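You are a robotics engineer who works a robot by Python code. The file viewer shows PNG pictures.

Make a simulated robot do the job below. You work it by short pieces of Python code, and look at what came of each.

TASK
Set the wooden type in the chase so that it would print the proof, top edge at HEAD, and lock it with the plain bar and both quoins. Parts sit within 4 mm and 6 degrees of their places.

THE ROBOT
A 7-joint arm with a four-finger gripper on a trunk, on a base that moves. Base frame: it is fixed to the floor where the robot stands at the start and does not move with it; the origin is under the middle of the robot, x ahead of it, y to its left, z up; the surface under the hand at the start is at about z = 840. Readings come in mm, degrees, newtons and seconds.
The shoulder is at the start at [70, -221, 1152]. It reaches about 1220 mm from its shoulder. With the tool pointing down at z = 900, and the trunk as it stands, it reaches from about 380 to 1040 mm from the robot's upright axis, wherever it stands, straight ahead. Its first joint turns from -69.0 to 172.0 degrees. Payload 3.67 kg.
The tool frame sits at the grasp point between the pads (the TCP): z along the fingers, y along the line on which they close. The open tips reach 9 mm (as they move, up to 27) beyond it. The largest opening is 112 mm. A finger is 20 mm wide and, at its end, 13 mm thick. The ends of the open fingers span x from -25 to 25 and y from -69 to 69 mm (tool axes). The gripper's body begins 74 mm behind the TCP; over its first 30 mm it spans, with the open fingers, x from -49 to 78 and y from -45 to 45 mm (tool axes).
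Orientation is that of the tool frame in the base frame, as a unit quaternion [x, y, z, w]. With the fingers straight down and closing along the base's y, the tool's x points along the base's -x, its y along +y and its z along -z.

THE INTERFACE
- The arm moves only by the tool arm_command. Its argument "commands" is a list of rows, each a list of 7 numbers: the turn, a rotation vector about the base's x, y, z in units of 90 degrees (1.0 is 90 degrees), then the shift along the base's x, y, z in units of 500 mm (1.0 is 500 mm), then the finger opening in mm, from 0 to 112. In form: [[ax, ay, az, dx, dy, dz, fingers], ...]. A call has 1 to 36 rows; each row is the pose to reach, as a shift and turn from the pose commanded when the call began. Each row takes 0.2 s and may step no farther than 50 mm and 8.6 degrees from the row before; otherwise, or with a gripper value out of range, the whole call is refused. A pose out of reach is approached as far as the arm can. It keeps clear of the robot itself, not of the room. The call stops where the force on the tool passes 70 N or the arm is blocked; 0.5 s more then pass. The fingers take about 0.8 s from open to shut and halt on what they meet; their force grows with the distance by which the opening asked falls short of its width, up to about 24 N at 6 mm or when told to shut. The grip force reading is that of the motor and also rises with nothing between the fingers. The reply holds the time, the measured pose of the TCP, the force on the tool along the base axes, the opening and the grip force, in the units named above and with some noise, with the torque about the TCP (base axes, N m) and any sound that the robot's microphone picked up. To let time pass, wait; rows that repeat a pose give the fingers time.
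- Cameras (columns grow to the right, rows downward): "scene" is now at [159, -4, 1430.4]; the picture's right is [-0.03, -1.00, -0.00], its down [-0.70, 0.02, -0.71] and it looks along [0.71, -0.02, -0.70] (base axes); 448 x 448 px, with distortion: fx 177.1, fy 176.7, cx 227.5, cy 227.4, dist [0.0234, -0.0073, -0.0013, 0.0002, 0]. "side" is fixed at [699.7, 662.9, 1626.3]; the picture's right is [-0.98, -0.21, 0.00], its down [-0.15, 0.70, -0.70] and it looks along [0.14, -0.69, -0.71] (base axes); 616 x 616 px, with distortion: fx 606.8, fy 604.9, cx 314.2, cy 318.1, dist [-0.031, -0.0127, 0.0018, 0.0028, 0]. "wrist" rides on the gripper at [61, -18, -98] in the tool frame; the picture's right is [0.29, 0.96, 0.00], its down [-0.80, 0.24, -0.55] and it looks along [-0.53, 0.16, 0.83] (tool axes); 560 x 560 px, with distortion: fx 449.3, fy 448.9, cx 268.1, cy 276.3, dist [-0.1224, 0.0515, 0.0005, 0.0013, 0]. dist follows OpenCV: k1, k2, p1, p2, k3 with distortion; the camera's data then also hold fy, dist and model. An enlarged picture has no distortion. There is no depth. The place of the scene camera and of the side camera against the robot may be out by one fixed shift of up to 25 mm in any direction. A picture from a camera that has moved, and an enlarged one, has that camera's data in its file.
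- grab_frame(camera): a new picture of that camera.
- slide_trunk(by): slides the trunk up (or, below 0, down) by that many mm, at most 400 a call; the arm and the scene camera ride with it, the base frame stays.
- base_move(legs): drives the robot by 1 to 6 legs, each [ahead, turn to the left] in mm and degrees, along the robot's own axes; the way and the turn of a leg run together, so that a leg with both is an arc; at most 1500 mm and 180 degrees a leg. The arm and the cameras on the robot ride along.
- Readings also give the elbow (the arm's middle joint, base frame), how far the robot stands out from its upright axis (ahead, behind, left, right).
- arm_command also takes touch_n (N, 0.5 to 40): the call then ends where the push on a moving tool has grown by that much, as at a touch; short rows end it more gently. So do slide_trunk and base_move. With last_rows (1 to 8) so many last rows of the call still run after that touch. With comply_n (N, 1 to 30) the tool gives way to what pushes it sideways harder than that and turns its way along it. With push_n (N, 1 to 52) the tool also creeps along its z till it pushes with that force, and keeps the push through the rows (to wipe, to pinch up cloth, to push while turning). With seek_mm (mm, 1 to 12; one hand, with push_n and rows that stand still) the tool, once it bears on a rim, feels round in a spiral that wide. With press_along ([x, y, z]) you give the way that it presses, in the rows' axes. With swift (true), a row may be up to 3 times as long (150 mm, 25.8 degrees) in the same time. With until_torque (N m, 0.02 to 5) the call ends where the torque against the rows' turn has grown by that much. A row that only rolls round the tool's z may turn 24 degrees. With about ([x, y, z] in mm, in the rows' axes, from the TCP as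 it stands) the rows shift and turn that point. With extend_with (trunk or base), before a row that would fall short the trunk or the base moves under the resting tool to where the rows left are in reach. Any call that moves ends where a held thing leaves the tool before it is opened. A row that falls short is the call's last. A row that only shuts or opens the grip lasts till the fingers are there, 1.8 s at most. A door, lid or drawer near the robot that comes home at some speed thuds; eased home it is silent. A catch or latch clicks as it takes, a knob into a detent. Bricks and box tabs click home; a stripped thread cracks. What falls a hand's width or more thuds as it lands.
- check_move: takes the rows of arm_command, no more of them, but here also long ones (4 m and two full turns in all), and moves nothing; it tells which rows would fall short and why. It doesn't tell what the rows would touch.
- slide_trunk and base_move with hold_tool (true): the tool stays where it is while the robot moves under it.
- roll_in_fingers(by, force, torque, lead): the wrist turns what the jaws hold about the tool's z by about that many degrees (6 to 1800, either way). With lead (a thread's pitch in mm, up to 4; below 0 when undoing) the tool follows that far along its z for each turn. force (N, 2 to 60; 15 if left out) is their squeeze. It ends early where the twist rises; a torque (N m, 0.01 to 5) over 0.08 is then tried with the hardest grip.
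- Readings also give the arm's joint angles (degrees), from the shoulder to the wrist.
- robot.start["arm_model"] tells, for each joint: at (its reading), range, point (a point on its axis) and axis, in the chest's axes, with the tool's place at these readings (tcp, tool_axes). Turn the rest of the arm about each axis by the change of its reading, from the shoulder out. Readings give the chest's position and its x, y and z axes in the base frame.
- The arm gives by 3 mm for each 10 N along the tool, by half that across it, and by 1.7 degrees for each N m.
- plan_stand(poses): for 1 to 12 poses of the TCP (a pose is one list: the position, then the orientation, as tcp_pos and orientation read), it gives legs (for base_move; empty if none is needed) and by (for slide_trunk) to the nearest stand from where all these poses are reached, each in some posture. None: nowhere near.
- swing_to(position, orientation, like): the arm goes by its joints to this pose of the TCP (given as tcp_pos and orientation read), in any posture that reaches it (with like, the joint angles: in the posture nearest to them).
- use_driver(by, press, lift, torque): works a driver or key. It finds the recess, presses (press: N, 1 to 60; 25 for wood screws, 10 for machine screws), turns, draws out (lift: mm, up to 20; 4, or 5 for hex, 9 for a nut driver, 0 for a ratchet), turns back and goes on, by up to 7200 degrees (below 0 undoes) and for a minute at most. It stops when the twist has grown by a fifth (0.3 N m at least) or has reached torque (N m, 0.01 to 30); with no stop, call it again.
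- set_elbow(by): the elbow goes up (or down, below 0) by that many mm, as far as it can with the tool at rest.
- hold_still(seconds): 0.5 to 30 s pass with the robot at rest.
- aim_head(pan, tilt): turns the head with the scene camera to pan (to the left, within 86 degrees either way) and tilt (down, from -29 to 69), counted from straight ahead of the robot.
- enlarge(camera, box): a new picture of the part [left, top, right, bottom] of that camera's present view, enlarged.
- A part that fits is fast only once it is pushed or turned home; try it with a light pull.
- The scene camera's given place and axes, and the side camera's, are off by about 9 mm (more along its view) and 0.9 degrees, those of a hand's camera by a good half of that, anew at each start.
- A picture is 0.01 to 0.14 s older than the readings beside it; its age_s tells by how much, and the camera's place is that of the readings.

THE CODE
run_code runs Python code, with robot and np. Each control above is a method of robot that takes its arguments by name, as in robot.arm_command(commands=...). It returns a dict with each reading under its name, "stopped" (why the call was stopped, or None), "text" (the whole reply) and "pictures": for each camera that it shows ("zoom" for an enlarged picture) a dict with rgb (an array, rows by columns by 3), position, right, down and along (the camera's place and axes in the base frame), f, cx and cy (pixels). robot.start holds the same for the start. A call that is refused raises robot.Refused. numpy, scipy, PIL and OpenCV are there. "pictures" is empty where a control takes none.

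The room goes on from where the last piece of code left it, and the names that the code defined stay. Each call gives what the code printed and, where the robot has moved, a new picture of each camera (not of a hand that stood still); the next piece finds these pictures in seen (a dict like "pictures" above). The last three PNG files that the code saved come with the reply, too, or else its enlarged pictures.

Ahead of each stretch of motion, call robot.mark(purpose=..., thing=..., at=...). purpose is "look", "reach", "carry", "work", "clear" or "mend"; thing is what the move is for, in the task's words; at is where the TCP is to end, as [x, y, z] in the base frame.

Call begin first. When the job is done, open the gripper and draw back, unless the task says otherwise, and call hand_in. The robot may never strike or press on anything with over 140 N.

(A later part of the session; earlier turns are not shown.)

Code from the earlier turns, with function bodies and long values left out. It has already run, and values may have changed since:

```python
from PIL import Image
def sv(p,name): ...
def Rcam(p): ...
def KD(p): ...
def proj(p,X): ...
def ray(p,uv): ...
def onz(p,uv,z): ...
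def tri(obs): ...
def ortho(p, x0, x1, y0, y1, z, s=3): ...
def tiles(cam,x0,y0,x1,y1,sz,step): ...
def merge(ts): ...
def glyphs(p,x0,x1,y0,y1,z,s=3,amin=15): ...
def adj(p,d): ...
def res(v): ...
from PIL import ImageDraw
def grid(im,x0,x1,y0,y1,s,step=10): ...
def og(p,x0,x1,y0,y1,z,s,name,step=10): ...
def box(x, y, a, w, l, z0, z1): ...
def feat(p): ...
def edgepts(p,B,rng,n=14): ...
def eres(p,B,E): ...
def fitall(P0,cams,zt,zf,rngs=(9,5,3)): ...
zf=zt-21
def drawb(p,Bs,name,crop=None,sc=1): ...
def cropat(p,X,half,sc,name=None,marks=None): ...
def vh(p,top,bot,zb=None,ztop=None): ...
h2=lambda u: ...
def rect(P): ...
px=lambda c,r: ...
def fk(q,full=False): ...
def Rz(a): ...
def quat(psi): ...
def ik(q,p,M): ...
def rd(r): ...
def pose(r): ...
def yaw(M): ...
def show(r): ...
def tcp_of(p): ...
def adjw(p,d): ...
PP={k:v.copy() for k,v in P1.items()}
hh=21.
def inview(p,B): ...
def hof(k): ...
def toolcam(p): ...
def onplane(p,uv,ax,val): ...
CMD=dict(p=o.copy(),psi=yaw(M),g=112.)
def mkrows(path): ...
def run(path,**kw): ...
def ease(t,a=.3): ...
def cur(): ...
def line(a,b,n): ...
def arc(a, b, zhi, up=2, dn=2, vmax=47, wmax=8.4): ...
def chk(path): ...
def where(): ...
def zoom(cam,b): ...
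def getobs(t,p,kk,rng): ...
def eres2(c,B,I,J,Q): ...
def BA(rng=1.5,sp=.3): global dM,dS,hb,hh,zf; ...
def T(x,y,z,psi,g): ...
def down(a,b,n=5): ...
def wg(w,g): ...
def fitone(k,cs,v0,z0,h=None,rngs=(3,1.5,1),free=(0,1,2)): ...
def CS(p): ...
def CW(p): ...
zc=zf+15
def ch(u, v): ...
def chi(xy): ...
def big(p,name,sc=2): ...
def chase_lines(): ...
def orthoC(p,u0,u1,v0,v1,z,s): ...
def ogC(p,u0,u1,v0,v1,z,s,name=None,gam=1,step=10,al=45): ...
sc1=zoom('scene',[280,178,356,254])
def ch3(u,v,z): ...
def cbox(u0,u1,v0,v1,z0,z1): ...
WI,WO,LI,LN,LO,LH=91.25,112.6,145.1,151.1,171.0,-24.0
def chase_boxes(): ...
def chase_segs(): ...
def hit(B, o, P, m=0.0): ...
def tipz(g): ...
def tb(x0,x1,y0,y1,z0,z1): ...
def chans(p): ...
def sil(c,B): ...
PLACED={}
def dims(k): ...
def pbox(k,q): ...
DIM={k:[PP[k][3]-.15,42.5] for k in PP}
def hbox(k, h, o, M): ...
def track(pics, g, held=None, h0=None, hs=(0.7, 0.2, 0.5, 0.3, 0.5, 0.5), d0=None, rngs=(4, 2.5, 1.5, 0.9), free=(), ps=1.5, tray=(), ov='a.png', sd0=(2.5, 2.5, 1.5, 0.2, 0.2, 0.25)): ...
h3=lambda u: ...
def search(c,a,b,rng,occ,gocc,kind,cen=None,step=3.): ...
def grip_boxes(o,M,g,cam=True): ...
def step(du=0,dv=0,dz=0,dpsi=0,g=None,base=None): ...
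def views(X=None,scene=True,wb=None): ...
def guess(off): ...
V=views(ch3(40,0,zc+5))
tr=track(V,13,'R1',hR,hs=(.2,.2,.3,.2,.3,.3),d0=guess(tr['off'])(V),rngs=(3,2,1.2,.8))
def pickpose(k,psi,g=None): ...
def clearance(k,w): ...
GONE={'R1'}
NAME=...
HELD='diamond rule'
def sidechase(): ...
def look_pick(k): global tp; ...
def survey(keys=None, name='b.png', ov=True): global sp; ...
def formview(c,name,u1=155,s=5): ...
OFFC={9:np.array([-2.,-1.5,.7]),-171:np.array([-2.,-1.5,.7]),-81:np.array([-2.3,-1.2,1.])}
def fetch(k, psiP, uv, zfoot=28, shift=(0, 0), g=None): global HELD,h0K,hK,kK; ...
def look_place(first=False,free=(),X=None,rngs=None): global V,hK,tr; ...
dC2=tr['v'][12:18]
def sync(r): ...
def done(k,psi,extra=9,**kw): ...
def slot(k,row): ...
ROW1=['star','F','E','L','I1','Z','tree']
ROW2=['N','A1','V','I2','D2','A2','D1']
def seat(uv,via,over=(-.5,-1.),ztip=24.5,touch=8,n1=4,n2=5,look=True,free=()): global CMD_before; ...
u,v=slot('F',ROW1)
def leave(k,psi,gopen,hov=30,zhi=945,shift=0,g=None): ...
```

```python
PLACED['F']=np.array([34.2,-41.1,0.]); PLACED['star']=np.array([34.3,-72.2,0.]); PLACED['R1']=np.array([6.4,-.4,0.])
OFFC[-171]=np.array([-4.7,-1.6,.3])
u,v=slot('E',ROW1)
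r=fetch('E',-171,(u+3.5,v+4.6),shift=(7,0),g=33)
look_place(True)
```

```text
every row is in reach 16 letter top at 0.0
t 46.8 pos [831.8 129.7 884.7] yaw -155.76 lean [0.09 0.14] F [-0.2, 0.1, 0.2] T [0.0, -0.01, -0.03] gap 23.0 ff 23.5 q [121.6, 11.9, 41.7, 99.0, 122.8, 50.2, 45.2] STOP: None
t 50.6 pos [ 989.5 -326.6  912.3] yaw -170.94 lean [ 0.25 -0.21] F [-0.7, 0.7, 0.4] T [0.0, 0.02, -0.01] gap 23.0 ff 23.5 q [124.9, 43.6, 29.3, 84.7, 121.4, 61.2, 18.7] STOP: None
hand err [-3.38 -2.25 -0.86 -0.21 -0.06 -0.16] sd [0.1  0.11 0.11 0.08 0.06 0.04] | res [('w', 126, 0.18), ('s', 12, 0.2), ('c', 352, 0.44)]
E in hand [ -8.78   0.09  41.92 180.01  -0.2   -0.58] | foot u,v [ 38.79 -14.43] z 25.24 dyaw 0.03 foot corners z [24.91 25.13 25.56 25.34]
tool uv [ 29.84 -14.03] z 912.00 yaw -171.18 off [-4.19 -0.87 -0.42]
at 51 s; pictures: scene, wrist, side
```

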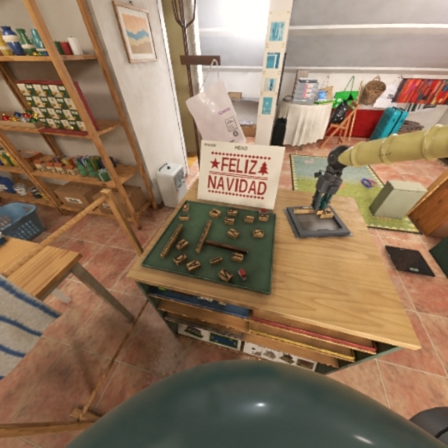

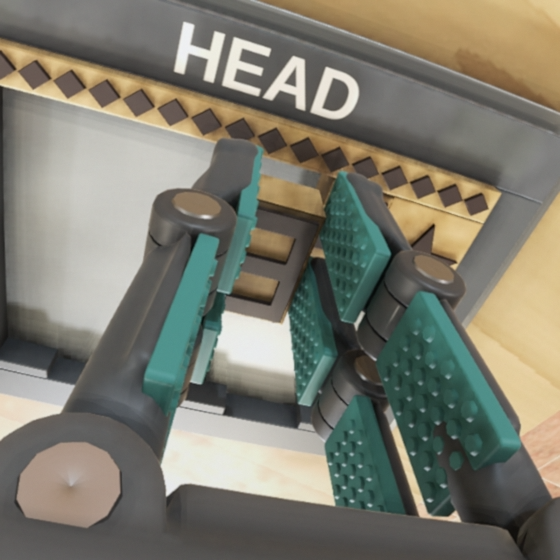

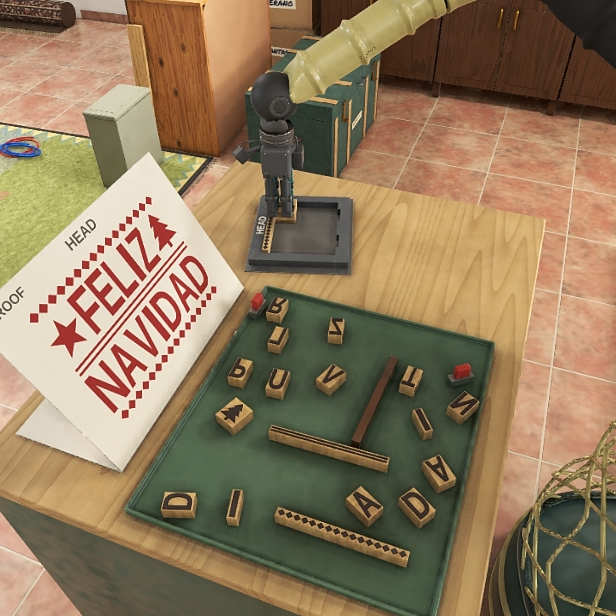

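View /workdir/runs/start0/a.png

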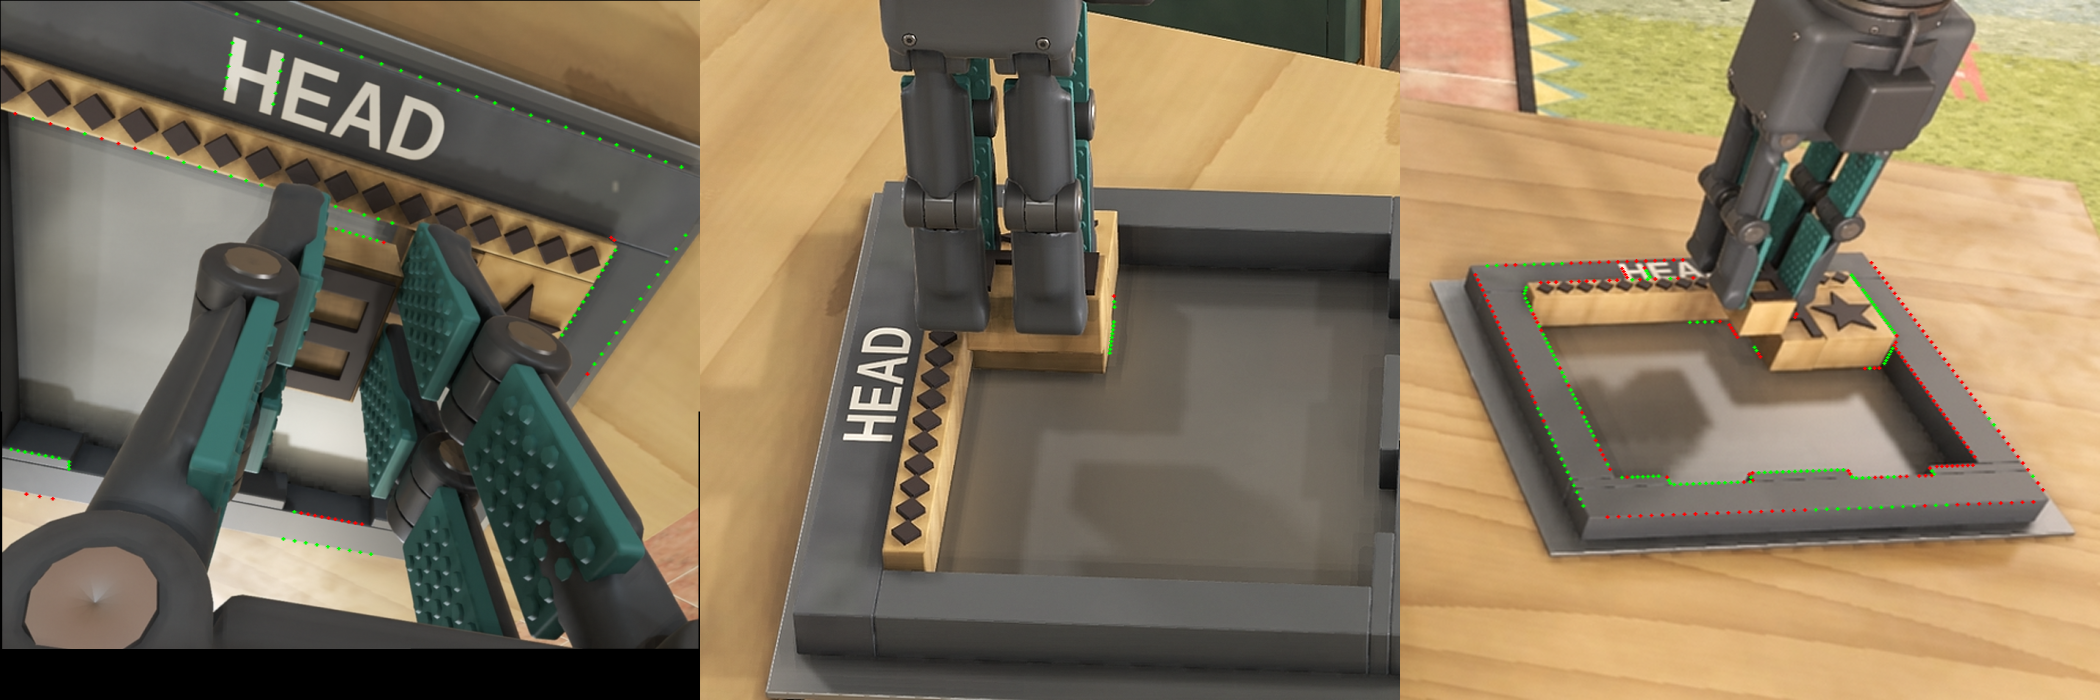

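```python
def look_place(first=False,free=(),X=None,rngs=None,again=False):
    global tr,V,hK
    o=CMD['p']
    if not again: V=views(np.r_[(o[:2]+ch(60,0))/2,zc+8] if X is None else X,scene=False,wb=([0,0,330,330],[230,0,560,330],[0,190,330,520],[230,190,560,520]))
    V=V[:2]; psiP=min(OFFC,key=lambda a:abs(a-CMD['psi'])); w=DIM[kK][0] if DIM[kK][0]<100 else DIM[kK][1]
    if first: tr=track(V,w,kK,h0K,hs=(2,.2,.6,.3,.4,.4),d0=guess(OFFC[psiP])(V),rngs=rngs or (4,3,2,1.2,.8),free=free,ps=.7); OFFC[psiP]=(OFFC[psiP]+tr['off'])/2
    else: tr=track(V,w,kK,hK,hs=(.4,.2,.3,.3,.5,.5),d0=guess(tr['off'])(V),rngs=rngs or (3,2,1.2,.8),free=free,ps=1.)
    hK=tr['h']; return tr
look_place(True,again=True)
u,v=slot('E',ROW1)
if abs(tr['uv'][0]-38.5)<1 and abs(tr['uv'][1]+14.4)<1: r=seat((u,v),(u+3.2,v+4.4),over=(0,-1.),free=['F'])
```

```text
hand err [-3.4  -2.24 -0.91 -0.22 -0.05 -0.17] sd [0.1  0.11 0.11 0.08 0.06 0.04] | res [('w', 126, 0.18), ('s', 13, 0.16)]
E in hand [ -8.91   0.02  42.06 180.    -0.01  -0.1 ] | foot u,v [ 38.8  -14.29] z 25.04 dyaw 0.02 foot corners z [24.93 25.08 25.16 25.01]
tool uv [ 29.85 -14.01] z 911.95 yaw -171.19 off [-4.21 -0.86 -0.47]
foot goes to z 8.5
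t 52.6 pos [ 993.4 -330.6  895. ] yaw -171.17 lean [-0.22 -0.13] F [-4.9, 1.7, 0.5] T [0.04, 0.11, -0.05] gap 23.0 ff 23.4 q [123.0, 43.6, 29.6, 83.4, 121.5, 60.6, 17.9] STOP: None
hand err [-3.99 -3.01 -0.97  0.07 -0.23 -0.05] sd [0.08 0.1  0.11 0.08 0.06 0.04] | res [('w', 93, 0.21), ('s', 33, 0.2)]
E in hand [ -8.11   0.33  41.06 179.91  -0.06   0.33] | foot u,v [ 34.   -19.99] z 9.81 dyaw -0.08 foot corners z [9.91 9.92 9.71 9.7 ]
   F [ 35.37 -41.68  -0.79] sd [0.08 0.88 0.73]
tool uv [ 25.97 -19.67] z 895.71 yaw -171.20 off [-5.22 -0.66 -0.11]
tips at 24.9
at 53 s; pictures: scene, wrist, side, a.png
```

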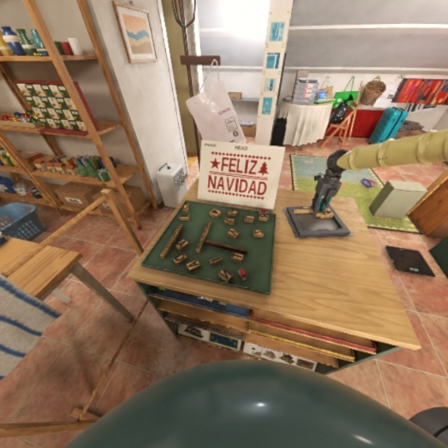

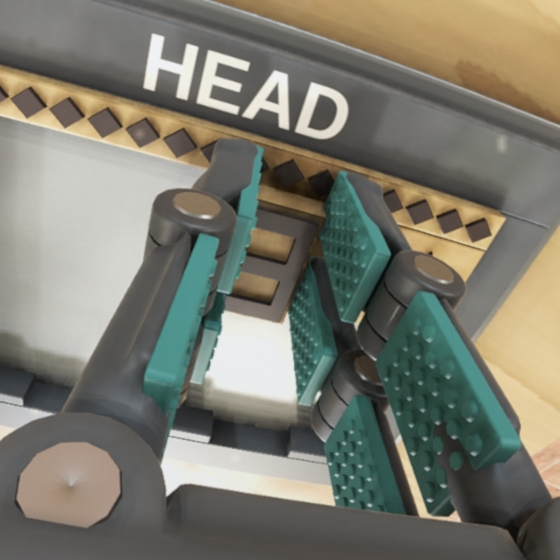

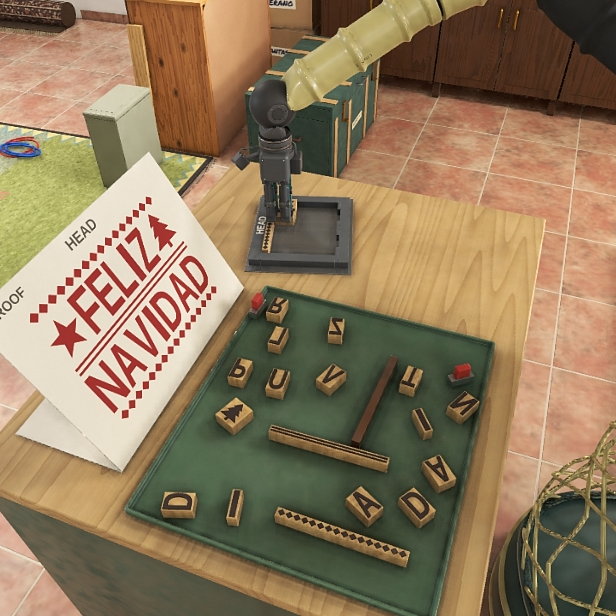

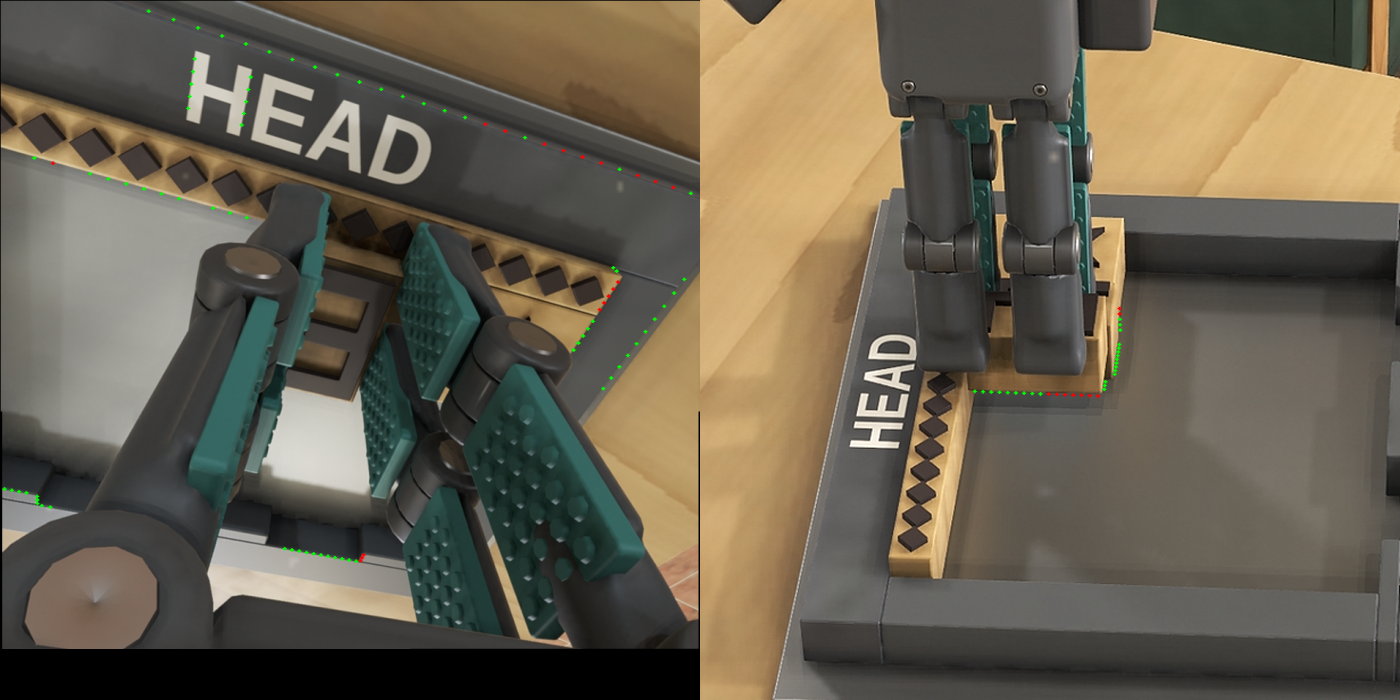

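```python
def look_pick(k,ov=None):
    global tp
    V=[('w',merge([zoom('wrist',b) for b in ([0,0,330,330],[230,0,560,330])]))]
    near=[kk for kk in PP if kk not in GONE and np.linalg.norm(PP[kk][:2]-PP[k][:2])<200]
    sv_=dict(PLACED); PLACED.clear()
    try: tp=track(V,CMD['g'],tray=near,d0=guess(np.array([-.5,-1,0]))(V),rngs=(5,3,1.5,.8),ov=ov)
    finally: PLACED.update(sv_)
    return tp
def peek(name='b.png',u1=155,s=4):
    global sp
    sp=zoom('side',[250,180,354,284]); I=ogC(CS(sp),-5,u1,-98,102,zf+hh,s,step=10,al=0); d=ImageDraw.Draw(I)
    for k,q in PLACED.items():
        for P in chi(pbox(k,q)[:4]):
            x,y=(102-P[1])*s-.5,(P[0]+5)*s-.5; d.ellipse([x-1.2,y-1.2,x+1.2,y+1.2],fill=(0,255,255))
    I.save(name)
r=done('L',PP['L'][2]-360)
look_pick('L'); peek(u1=75,s=6)
```

```text
finger clearance [(22.1, 'R'), (32.6, 'q2')]
every row is in reach 17
t 54.2 pos [ 992.7 -328.9  895.3] yaw -171.17 lean [-0.34 -0.03] F [-0.4, 0.0, -0.7] T [0.01, -0.01, -0.02] gap 32.4 ff 0.1 q [123.0, 43.5, 29.7, 83.3, 121.6, 60.7, 17.9] STOP: None
t 57.7 pos [907.9   0.6 914.3] yaw -95.51 lean [-0.25 -0.07] F [0.3, 0.0, -0.5] T [-0.02, -0.02, 0.02] gap 36.3 ff 0.0 q [118.0, 27.5, 47.1, 95.3, 115.3, 61.6, -24.5] STOP: None
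hand err [-0.18 -3.36 -0.13  0.16 -0.03  0.01] sd [0.12 0.11 0.1  0.09 0.09 0.03] | res [('w', 158, 0.1)]
tool uv [ 56.71 319.15] z 915.30 yaw -95.61 off [-0.53 -1.77  0.52]
at 58 s; pictures: scene, wrist, side, b.png
```

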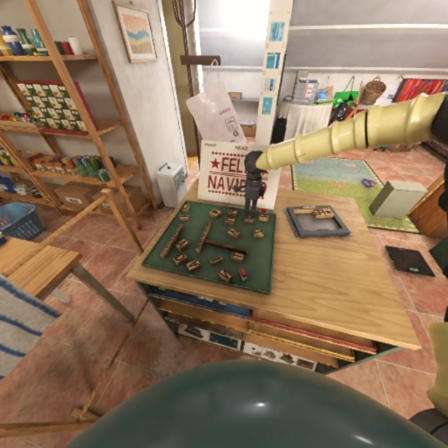

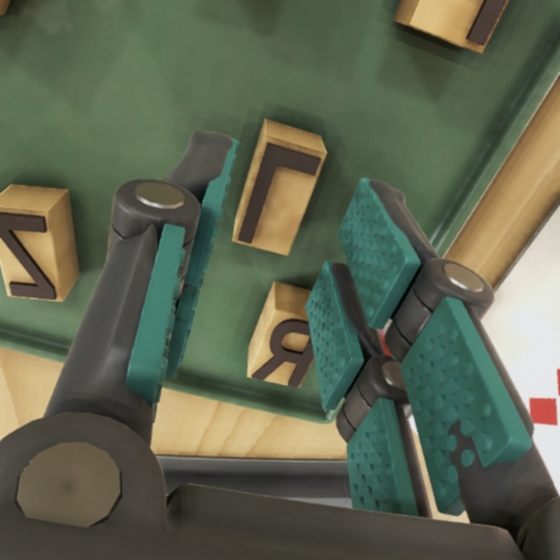

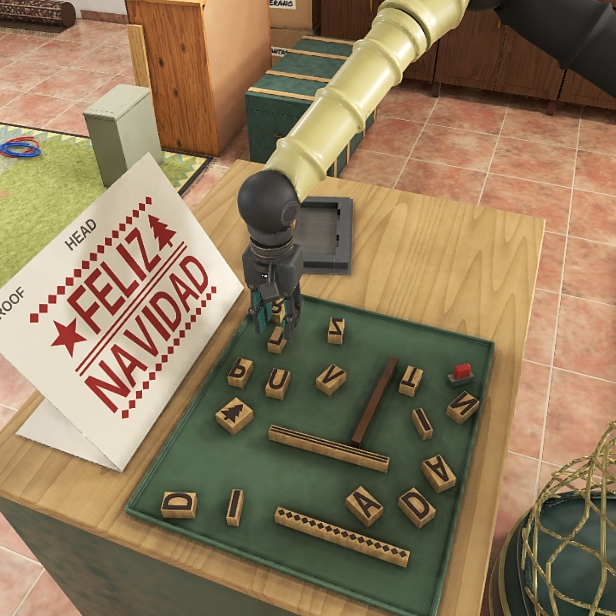

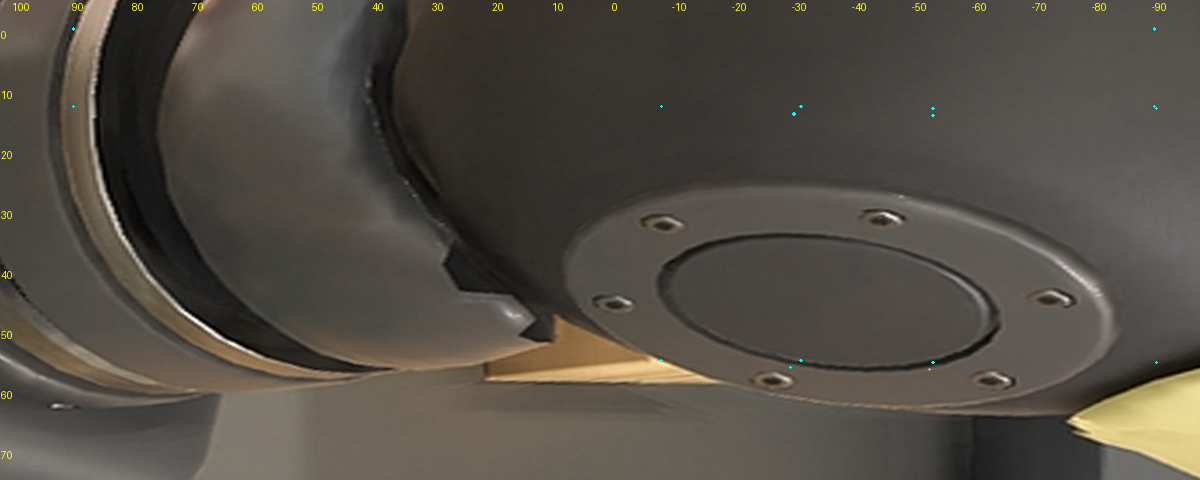

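```python
SCFIX=adj(sc1,dC2)
def peekc(name='c.png',u1=155,s=4):
    p=zoom('scene',[280,178,356,254]); c=dict(SCFIX); c['rgb']=p['rgb']; I=ogC(c,-25,u1,-118,118,zf+hh,s,step=10,al=0); d=ImageDraw.Draw(I)
    for k,q in PLACED.items():
        for P in chi(pbox(k,q)[:4]):
            x,y=(118-P[1])*s-.5,(P[0]+25)*s-.5; d.ellipse([x-1.2,y-1.2,x+1.2,y+1.2],fill=(0,255,255))
    I.save(name)
peekc(u1=90,s=5)
PLACED['F']=np.array([35,-41.7,0.]); PLACED['E']=np.array([34.5,-18.3,0.])
u,v=slot('L',ROW1)
r=fetch('L',9,(u+3.5,v+4.8))
look_place(True,free=['E'])
```

```text
every row is in reach 18 letter top at 0.0
t 59.6 pos [908.5   3.2 885.4] yaw -95.59 lean [0.25 0.07] F [-0.2, 0.0, 0.5] T [-0.02, -0.02, -0.05] gap 22.6 ff 24.0 q [116.0, 26.9, 46.3, 95.1, 113.6, 59.3, -23.6] STOP: None
t 63.7 pos [ 974.9 -303.8  911.6] yaw 8.60 lean [-0.34 -0.03] F [-0.6, 0.3, -0.8] T [0.02, -0.01, -0.02] gap 22.6 ff 24.1 q [113.5, 52.5, 52.4, 87.4, 105.7, 72.9, -152.5] STOP: None
hand err [-1.3  -1.03 -0.41  0.12  0.06  0.12] sd [0.18 0.21 0.12 0.11 0.15 0.1 ] | res [('w', 120, 0.08), ('s', 21, 0.09)]
L in hand [ 0.47 -0.09 39.91  0.02  0.06 -0.  ] | foot u,v [36.75  9.86] z 27.28 dyaw -0.17 foot corners z [27.19 27.19 27.38 27.38]
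   E [ 34.86 -18.5    0.13] sd [0.09 0.13 0.43]
tool uv [36.1   9.91] z 912.05 yaw 8.60 off [-0.95 -0.03 -0.04]
at 64 s; pictures: scene, wrist, side, c.png, a.png
```

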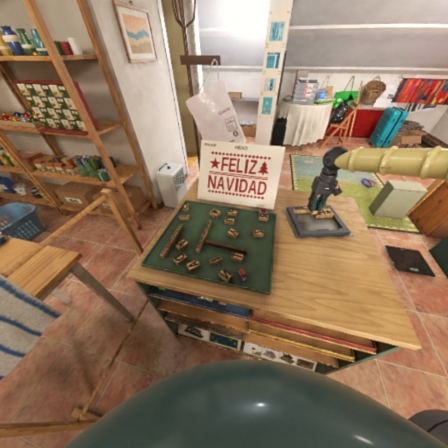

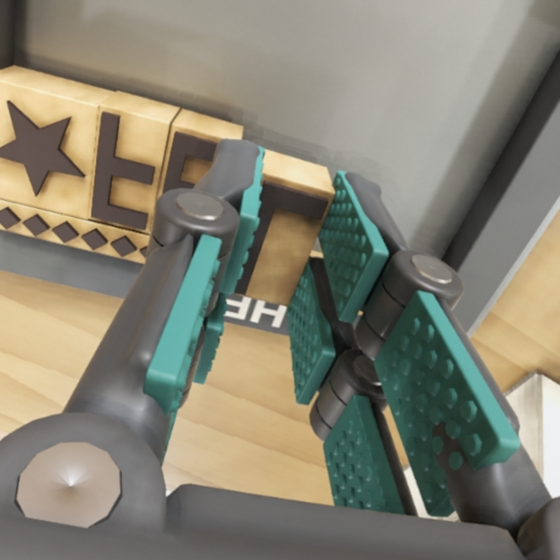

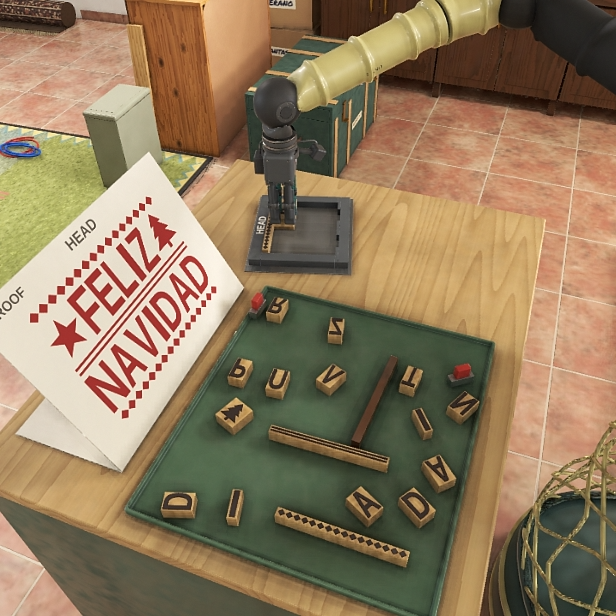

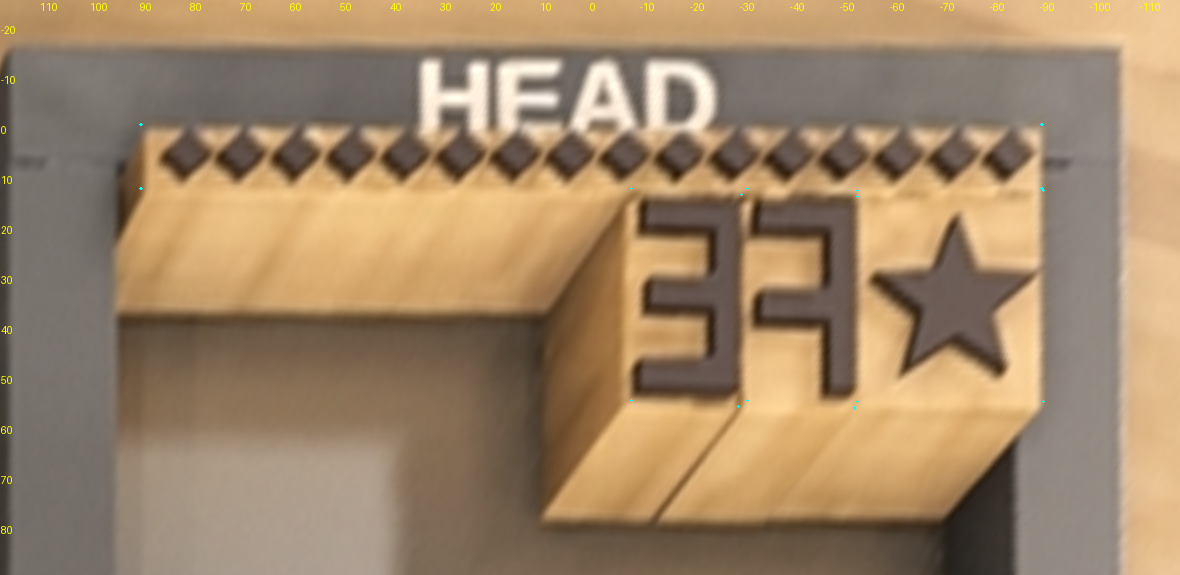

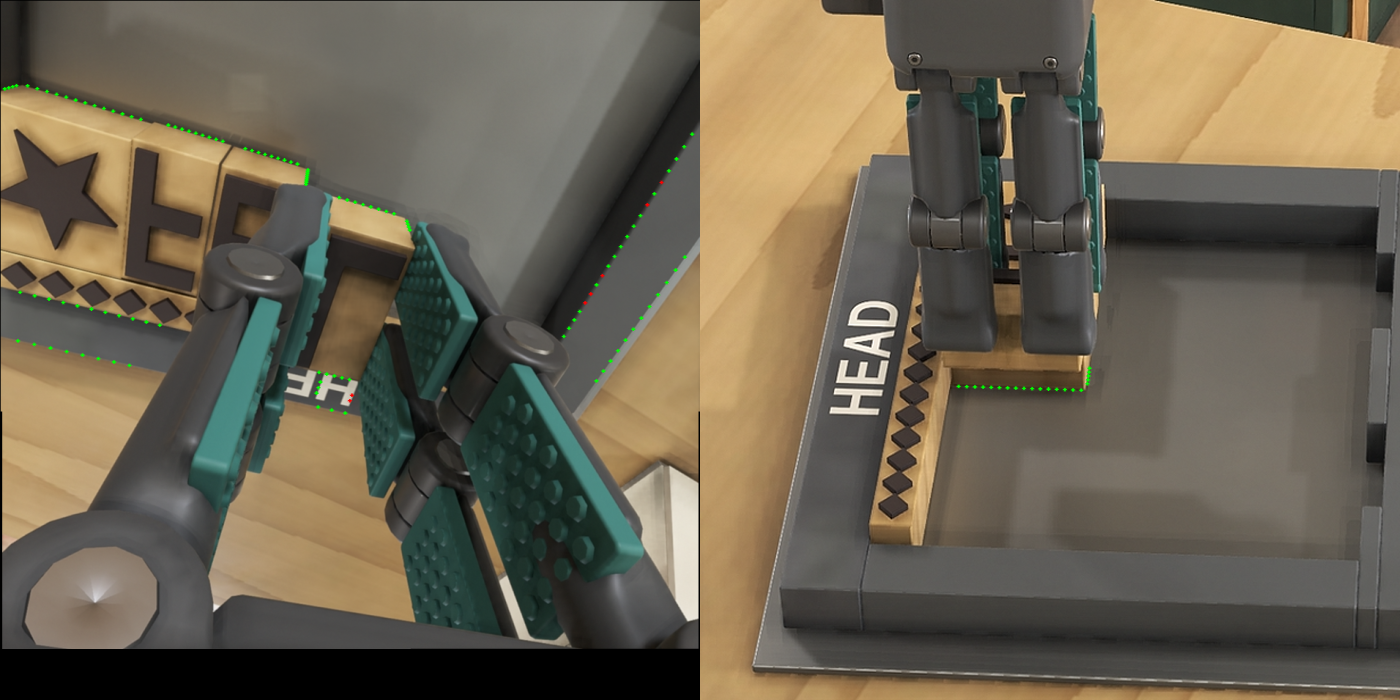

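```python
def look_place(first=False,free=(),X=None,rngs=None,again=False,ov=None):
    global tr,V,hK
    o=CMD['p']
    if not again: V=views(np.r_[(o[:2]+ch(60,0))/2,zc+8] if X is None else X,scene=False,wb=([0,0,330,330],[230,0,560,330],[0,190,330,520],[230,190,560,520]))
    V=V[:2]; psiP=min(OFFC,key=lambda a:abs(a-CMD['psi'])); w=DIM[kK][0] if DIM[kK][0]<100 else DIM[kK][1]
    if first: tr=track(V,w,kK,h0K,hs=(2,.2,.6,.3,.4,.4),d0=guess(OFFC[psiP])(V),rngs=rngs or (4,3,2,1.2,.8),free=free,ps=.7,ov=ov); OFFC[psiP]=(OFFC[psiP]+tr['off'])/2
    else: tr=track(V,w,kK,hK,hs=(.4,.2,.3,.3,.5,.5),d0=guess(tr['off'])(V),rngs=rngs or (3,2,1.2,.8),free=free,ps=1.,ov=ov)
    hK=tr['h']; return tr
def ok(r,u,v): 
    g=(not r['stopped']) and abs(tr['uv'][0]-u)<1.5 and abs(tr['uv'][1]-v)<1.3 and tr['z']<12.5 and r['contact_force'][2]<4
    print('seated' if g else 'NOT SEATED'); return g
u,v=slot('L',ROW1)
r=seat((u,v),(u+3,v+4),over=(0,-1.),free=['E'])
if ok(r,u,v):
    r=done('I1',PP['I1'][2]); look_pick('I1'); peek(u1=75,s=6)
```

```text
foot goes to z 10.7
t 65.7 pos [ 980.  -310.7  895.2] yaw 8.72 lean [-0.24  0.1 ] F [-0.3, 2.3, 0.1] T [0.09, 0.01, 0.02] gap 21.8 ff 24.0 q [112.2, 52.6, 52.2, 86.5, 105.4, 71.5, -153.8] STOP: None
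hand err [-0.74 -0.06 -0.06 -0.21 -0.08 -0.09] sd [0.16 0.19 0.11 0.1  0.14 0.11] | res [('w', 102, 0.11), ('s', 15, 0.02)]
L in hand [ 0.55 -0.16 39.34 -0.01  0.    0.09] | foot u,v [33.75  2.9 ] z 11.00 dyaw -0.07 foot corners z [10.97 10.99 11.03 11.  ]
   E [ 34.34 -19.6   -0.12] sd [0.12 0.29 0.81]
tool uv [33.2  3.1] z 895.19 yaw 8.73 off [-0.94  0.59 -0.27]
tips at 24.3
seated
finger clearance [(19.6, 'N'), (32.8, 'T')]
every row is in reach 20
t 66.3 pos [ 979.9 -310.6  895.5] yaw 8.72 lean [-0.13  0.22] F [0.3, 0.1, 0.2] T [-0.02, 0.0, 0.01] gap 31.4 ff 0.0 q [112.2, 52.6, 52.2, 86.4, 105.5, 71.6, -153.9] STOP: None
t 70.4 pos [649.5 124.2 916.1] yaw -61.44 lean [-0.06 -0.1 ] F [1.1, 0.0, 0.1] T [-0.02, -0.02, -0.01] gap 28.1 ff 0.1 q [121.4, 19.5, 55.1, 122.2, 106.2, 56.3, -21.8] STOP: None
hand err [-0.77 -2.18 -1.32  0.04  0.08  0.07] sd [0.07 0.1  0.07 0.08 0.06 0.02] | res [('w', 175, 0.07)]
tool uv [292.32 481.57] z 916.31 yaw -61.38 off [-2.19 -0.19  1.06]
at 70 s; pictures: scene, wrist, side, b.png
```

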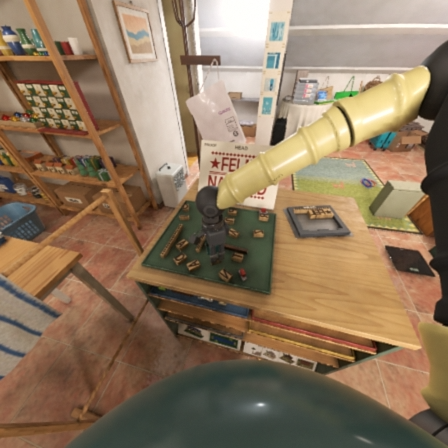

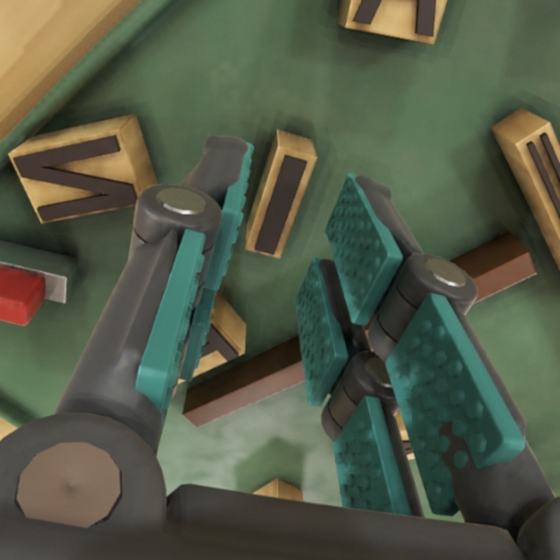

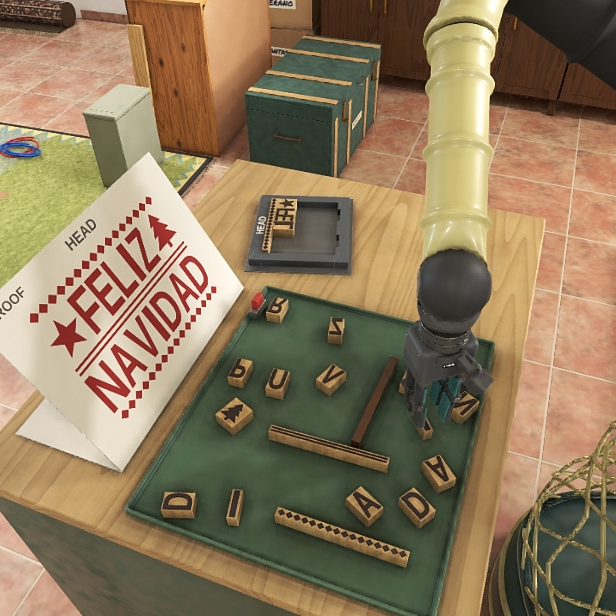

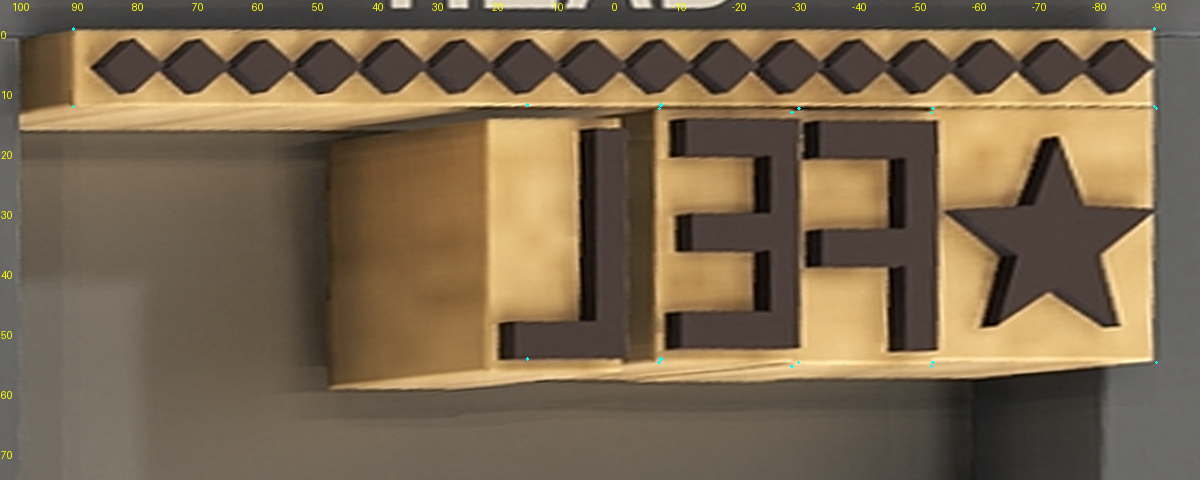

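```python
PLACED['L']=np.array([35.8,9.6,0.]); PLACED['E']=np.array([34.3,-19.1,0.]); PLACED['F']=np.array([34.5,-42.4,0.]); PLACED['star']=np.array([34.1,-72.5,0.])
GD=6.6
def seat(uv,via,over=(0,-.8),back=(.7,1.1),ztip=24.2,touch=8,n1=4,n2=5,look=True,free=(),moved={}):
    global CMD_before
    w=DIM[kK][0] if DIM[kK][0]<100 else DIM[kK][1]
    zt_=ztip-(hK[2]-tipz(w)); u,v=tr['uv']
    t1=step(via[0]-u,via[1]-v,zt_-tr['z'],-tr['da']); du,dv=uv[0]+over[0]-via[0],uv[1]+over[1]-via[1]
    sl=[step(du*ease(i/n2),dv*ease(i/(n2-1)),0,base=t1) for i in range(1,n2+1)]
    if back is not None: sl+=[sl[-1],step(back[0],back[1],0,base=sl[-1])]
    CMD_before=CMD['p'].copy(); print('foot goes to z %.1f'%zt_)
    r=run(down(cur(),t1,n1)+sl,touch_n=touch); sync(r)
    for k,q in moved.items(): PLACED[k][:len(q)]=q
    if look: look_place(free=free); print('tips at %.1f'%(tr['o'][2]-tipz(w)-zf))
    return r
u,v=slot('I1',ROW1)
r=fetch('I1',9,(u+3.5,31.3))
look_place(True,free=['L'])
```

```text
every row is in reach 17 letter top at 0.0
t 72.1 pos [654.6 124.2 884.9] yaw -61.44 lean [-0.16 -0.04] F [0.9, -0.9, -0.2] T [0.01, 0.02, 0.02] gap 14.4 ff 23.5 q [119.3, 18.5, 53.3, 121.5, 103.5, 54.5, -20.9] STOP: None
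t 75.9 pos [ 972.7 -283.   913. ] yaw 8.72 lean [0.22 0.13] F [-1.7, -0.8, 0.7] T [0.0, -0.03, 0.01] gap 14.4 ff 24.0 q [113.9, 51.4, 52.1, 88.6, 105.8, 71.9, -150.6] STOP: None
hand err [-1.47  0.59 -0.73 -0.06 -0.05  0.09] sd [0.18 0.21 0.17 0.13 0.15 0.09] | res [('w', 134, 0.07), ('s', 24, 0.09)]
I1 in hand [ 1.36  0.19 40.66 -0.14 -0.19  0.02] | foot u,v [36.93 32.3 ] z 26.78 dyaw -0.18 foot corners z [26.91 26.88 26.64 26.68]
   L [36.16  9.27 -0.01] sd [0.08 0.13 0.27]
tool uv [35.81 32.08] z 912.30 yaw 8.75 off [ 0.01  0.06 -1.22]
at 76 s; pictures: scene, wrist, side, 237_zoom.png, 238_zoom.png, 239_zoom.png
```

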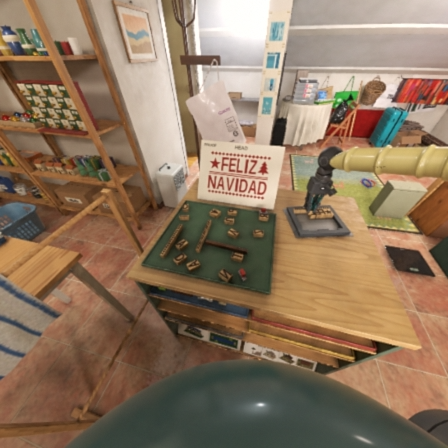

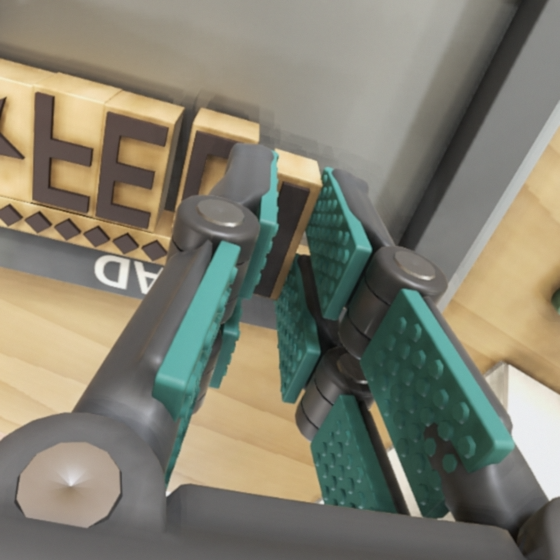

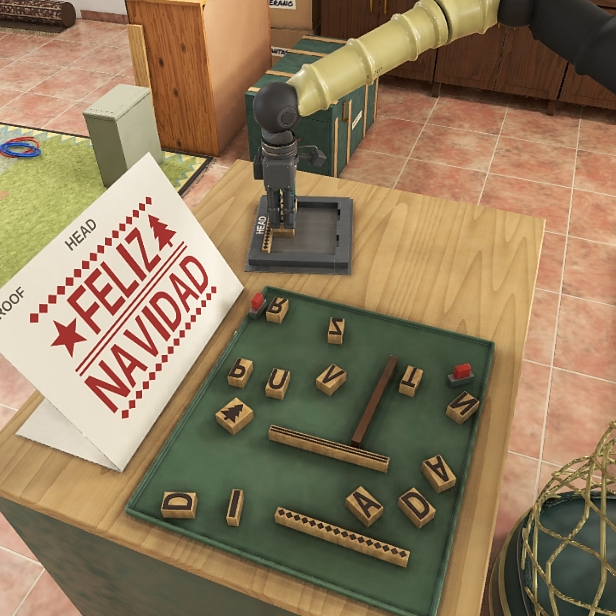

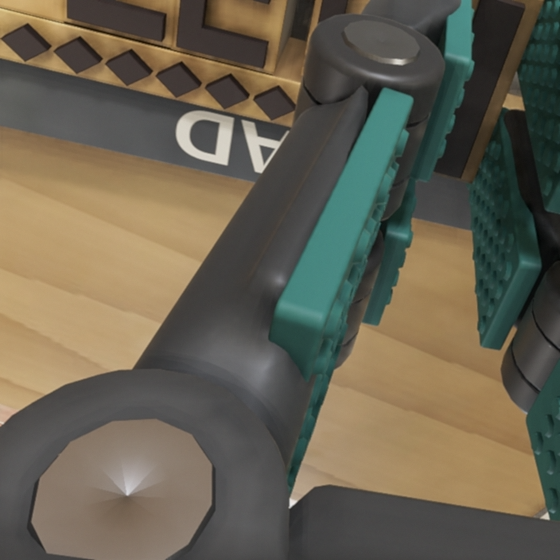

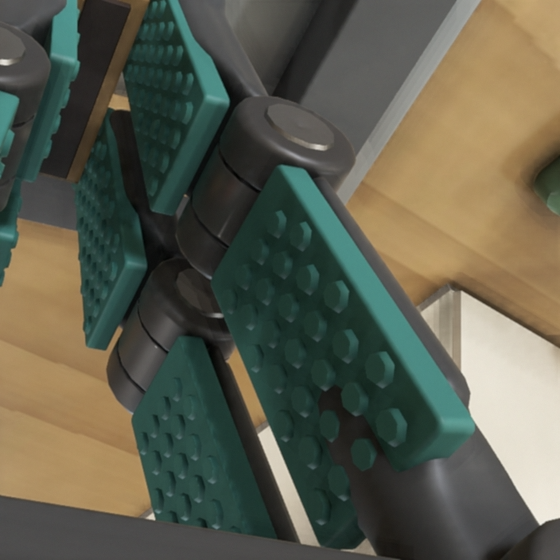

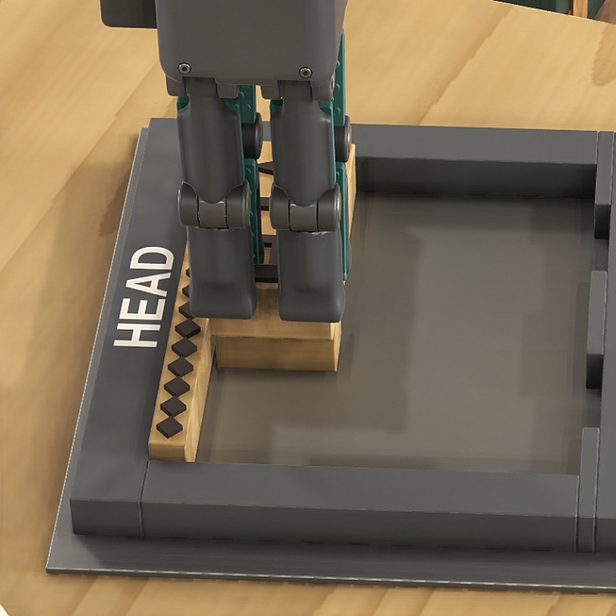

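```python
def tiny(): Image.fromarray(V[0][1]['rgb']).crop((0,60,V[0][1]['rgb'].shape[1],620)).resize((700,410),Image.LANCZOS).save('a.png')
u,v=slot('I1',ROW1)
r=seat((u,v),(u+3,31),over=(0,-.9),back=(.7,1.4),n2=6,free=['L'],moved={'L':(35.2,3.1),'E':(34.3,-19.5)}); tiny()
```

```text
foot goes to z 10.1
t 78.8 pos [ 976.8 -291.2  896.1] yaw 8.72 lean [0.22 0.13] F [0.1, 0.1, -1.1] T [0.02, 0.01, -0.03] gap 14.4 ff 23.6 q [112.7, 51.5, 51.8, 87.7, 105.5, 70.9, -151.5] STOP: None
hand err [-2.53  0.28  0.32  0.05  0.04  0.12] sd [0.16 0.25 0.16 0.12 0.15 0.09] | res [('w', 101, 0.08), ('s', 20, 0.03)]
I1 in hand [ 1.38  0.18 40.48 -0.17 -0.22  0.12] | foot u,v [34.85 22.62] z 11.69 dyaw -0.25 foot corners z [11.77 11.7  11.6  11.67]
   L [35.34  3.47  0.41] sd [0.09 0.3  0.73]
tool uv [33.61 22.32] z 897.03 yaw 8.71 off [-0.14  0.47  0.21]
tips at 25.6
at 79 s; pictures: scene, wrist, side, a.png
```

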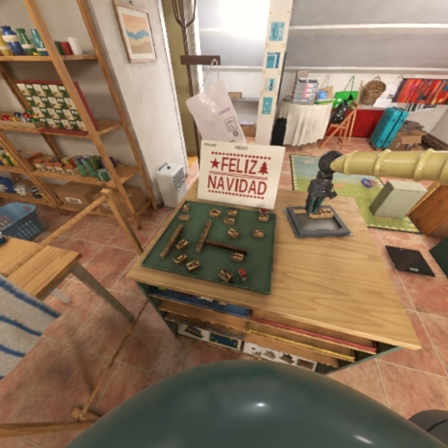

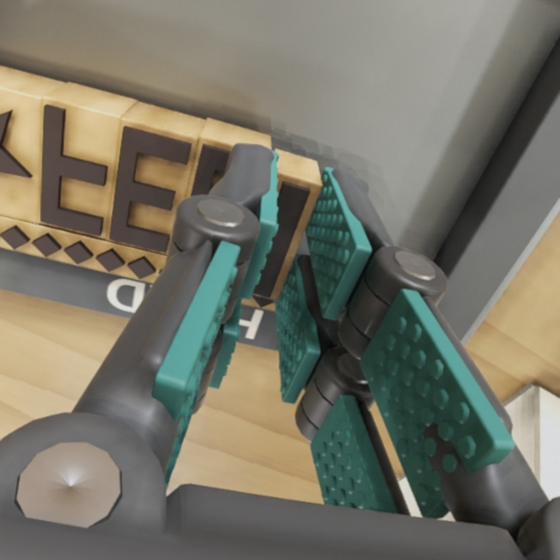

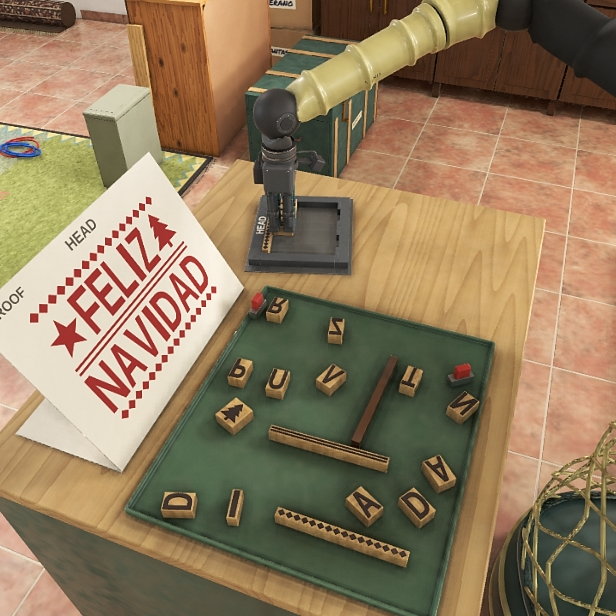

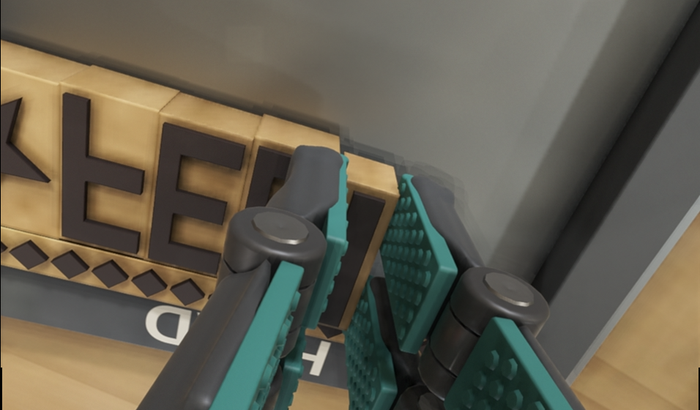

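```python
def leave(k,psi,gopen,hov=30,zhi=945,shift=0,g=None,dz=0):
    pre=[step(dz=dz)]*2 if dz<-.6 else []
    a=wg(pre[0] if pre else cur(),gopen); t=pickpose(k,psi,g) if isinstance(k,str) else np.array(k,float); t[:2]+=Rz(psi)[:2,:2]@[-shift,0]
    if isinstance(k,str): print('finger clearance',clearance(k,t))
    t[2]+=hov
    path=arc(a,t,zhi,up=2,dn=1)
    c=robot.check_move(commands=mkrows([a]+path))['text']; print(c,len(path))
    if 'every row' not in c: return
    robot.mark(purpose='clear',thing=HELD,at=[float(a[0]),float(a[1]),float(a[2])])
    run(pre+[a])
    robot.mark(purpose='reach',thing=NAME.get(k,'quoin') if isinstance(k,str) else 'quoin',at=[float(t[0]),float(t[1]),float(t[2]-hov)])
    return run(path)
def done(k,psi,extra=9,ztip=23.7,**kw):
    PLACED[kK]=np.r_[tr['uv'],0.]; w=DIM[kK][0] if DIM[kK][0]<100 else DIM[kK][1]
    return leave(k,psi,w+extra,dz=ztip-(tr['o'][2]-tipz(w)-zf),**kw)
r=done('Z',PP['Z'][2]-360); look_pick('Z'); peekc(u1=90,s=5)
```

```text
finger clearance [(60.6, 'V'), (63.1, 'V')]
every row is in reach 17
t 79.7 pos [ 976.9 -290.1  895.4] yaw 8.72 lean [0.21 0.25] F [0.7, -0.3, 0.0] T [-0.03, 0.02, -0.02] gap 23.6 ff 0.0 q [112.5, 51.6, 51.7, 87.7, 105.5, 70.7, -151.6] STOP: None
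t 83.5 pos [815.  -41.4 914.7] yaw -86.03 lean [-0.01  0.16] F [0.9, -0.3, 0.4] T [0.0, 0.02, 0.01] gap 37.6 ff 0.1 q [121.6, 35.8, 46.9, 111.1, 108.0, 60.7, -24.9] STOP: None
hand err [-0.9  -2.43 -1.73 -0.03 -0.06 -0.04] sd [0.15 0.22 0.26 0.19 0.13 0.04] | res [('w', 81, 0.06)]
tool uv [154.71 292.7 ] z 914.32 yaw -86.03 off [-0.24 -1.21 -0.94]
at 84 s; pictures: scene, wrist, side, c.png
```

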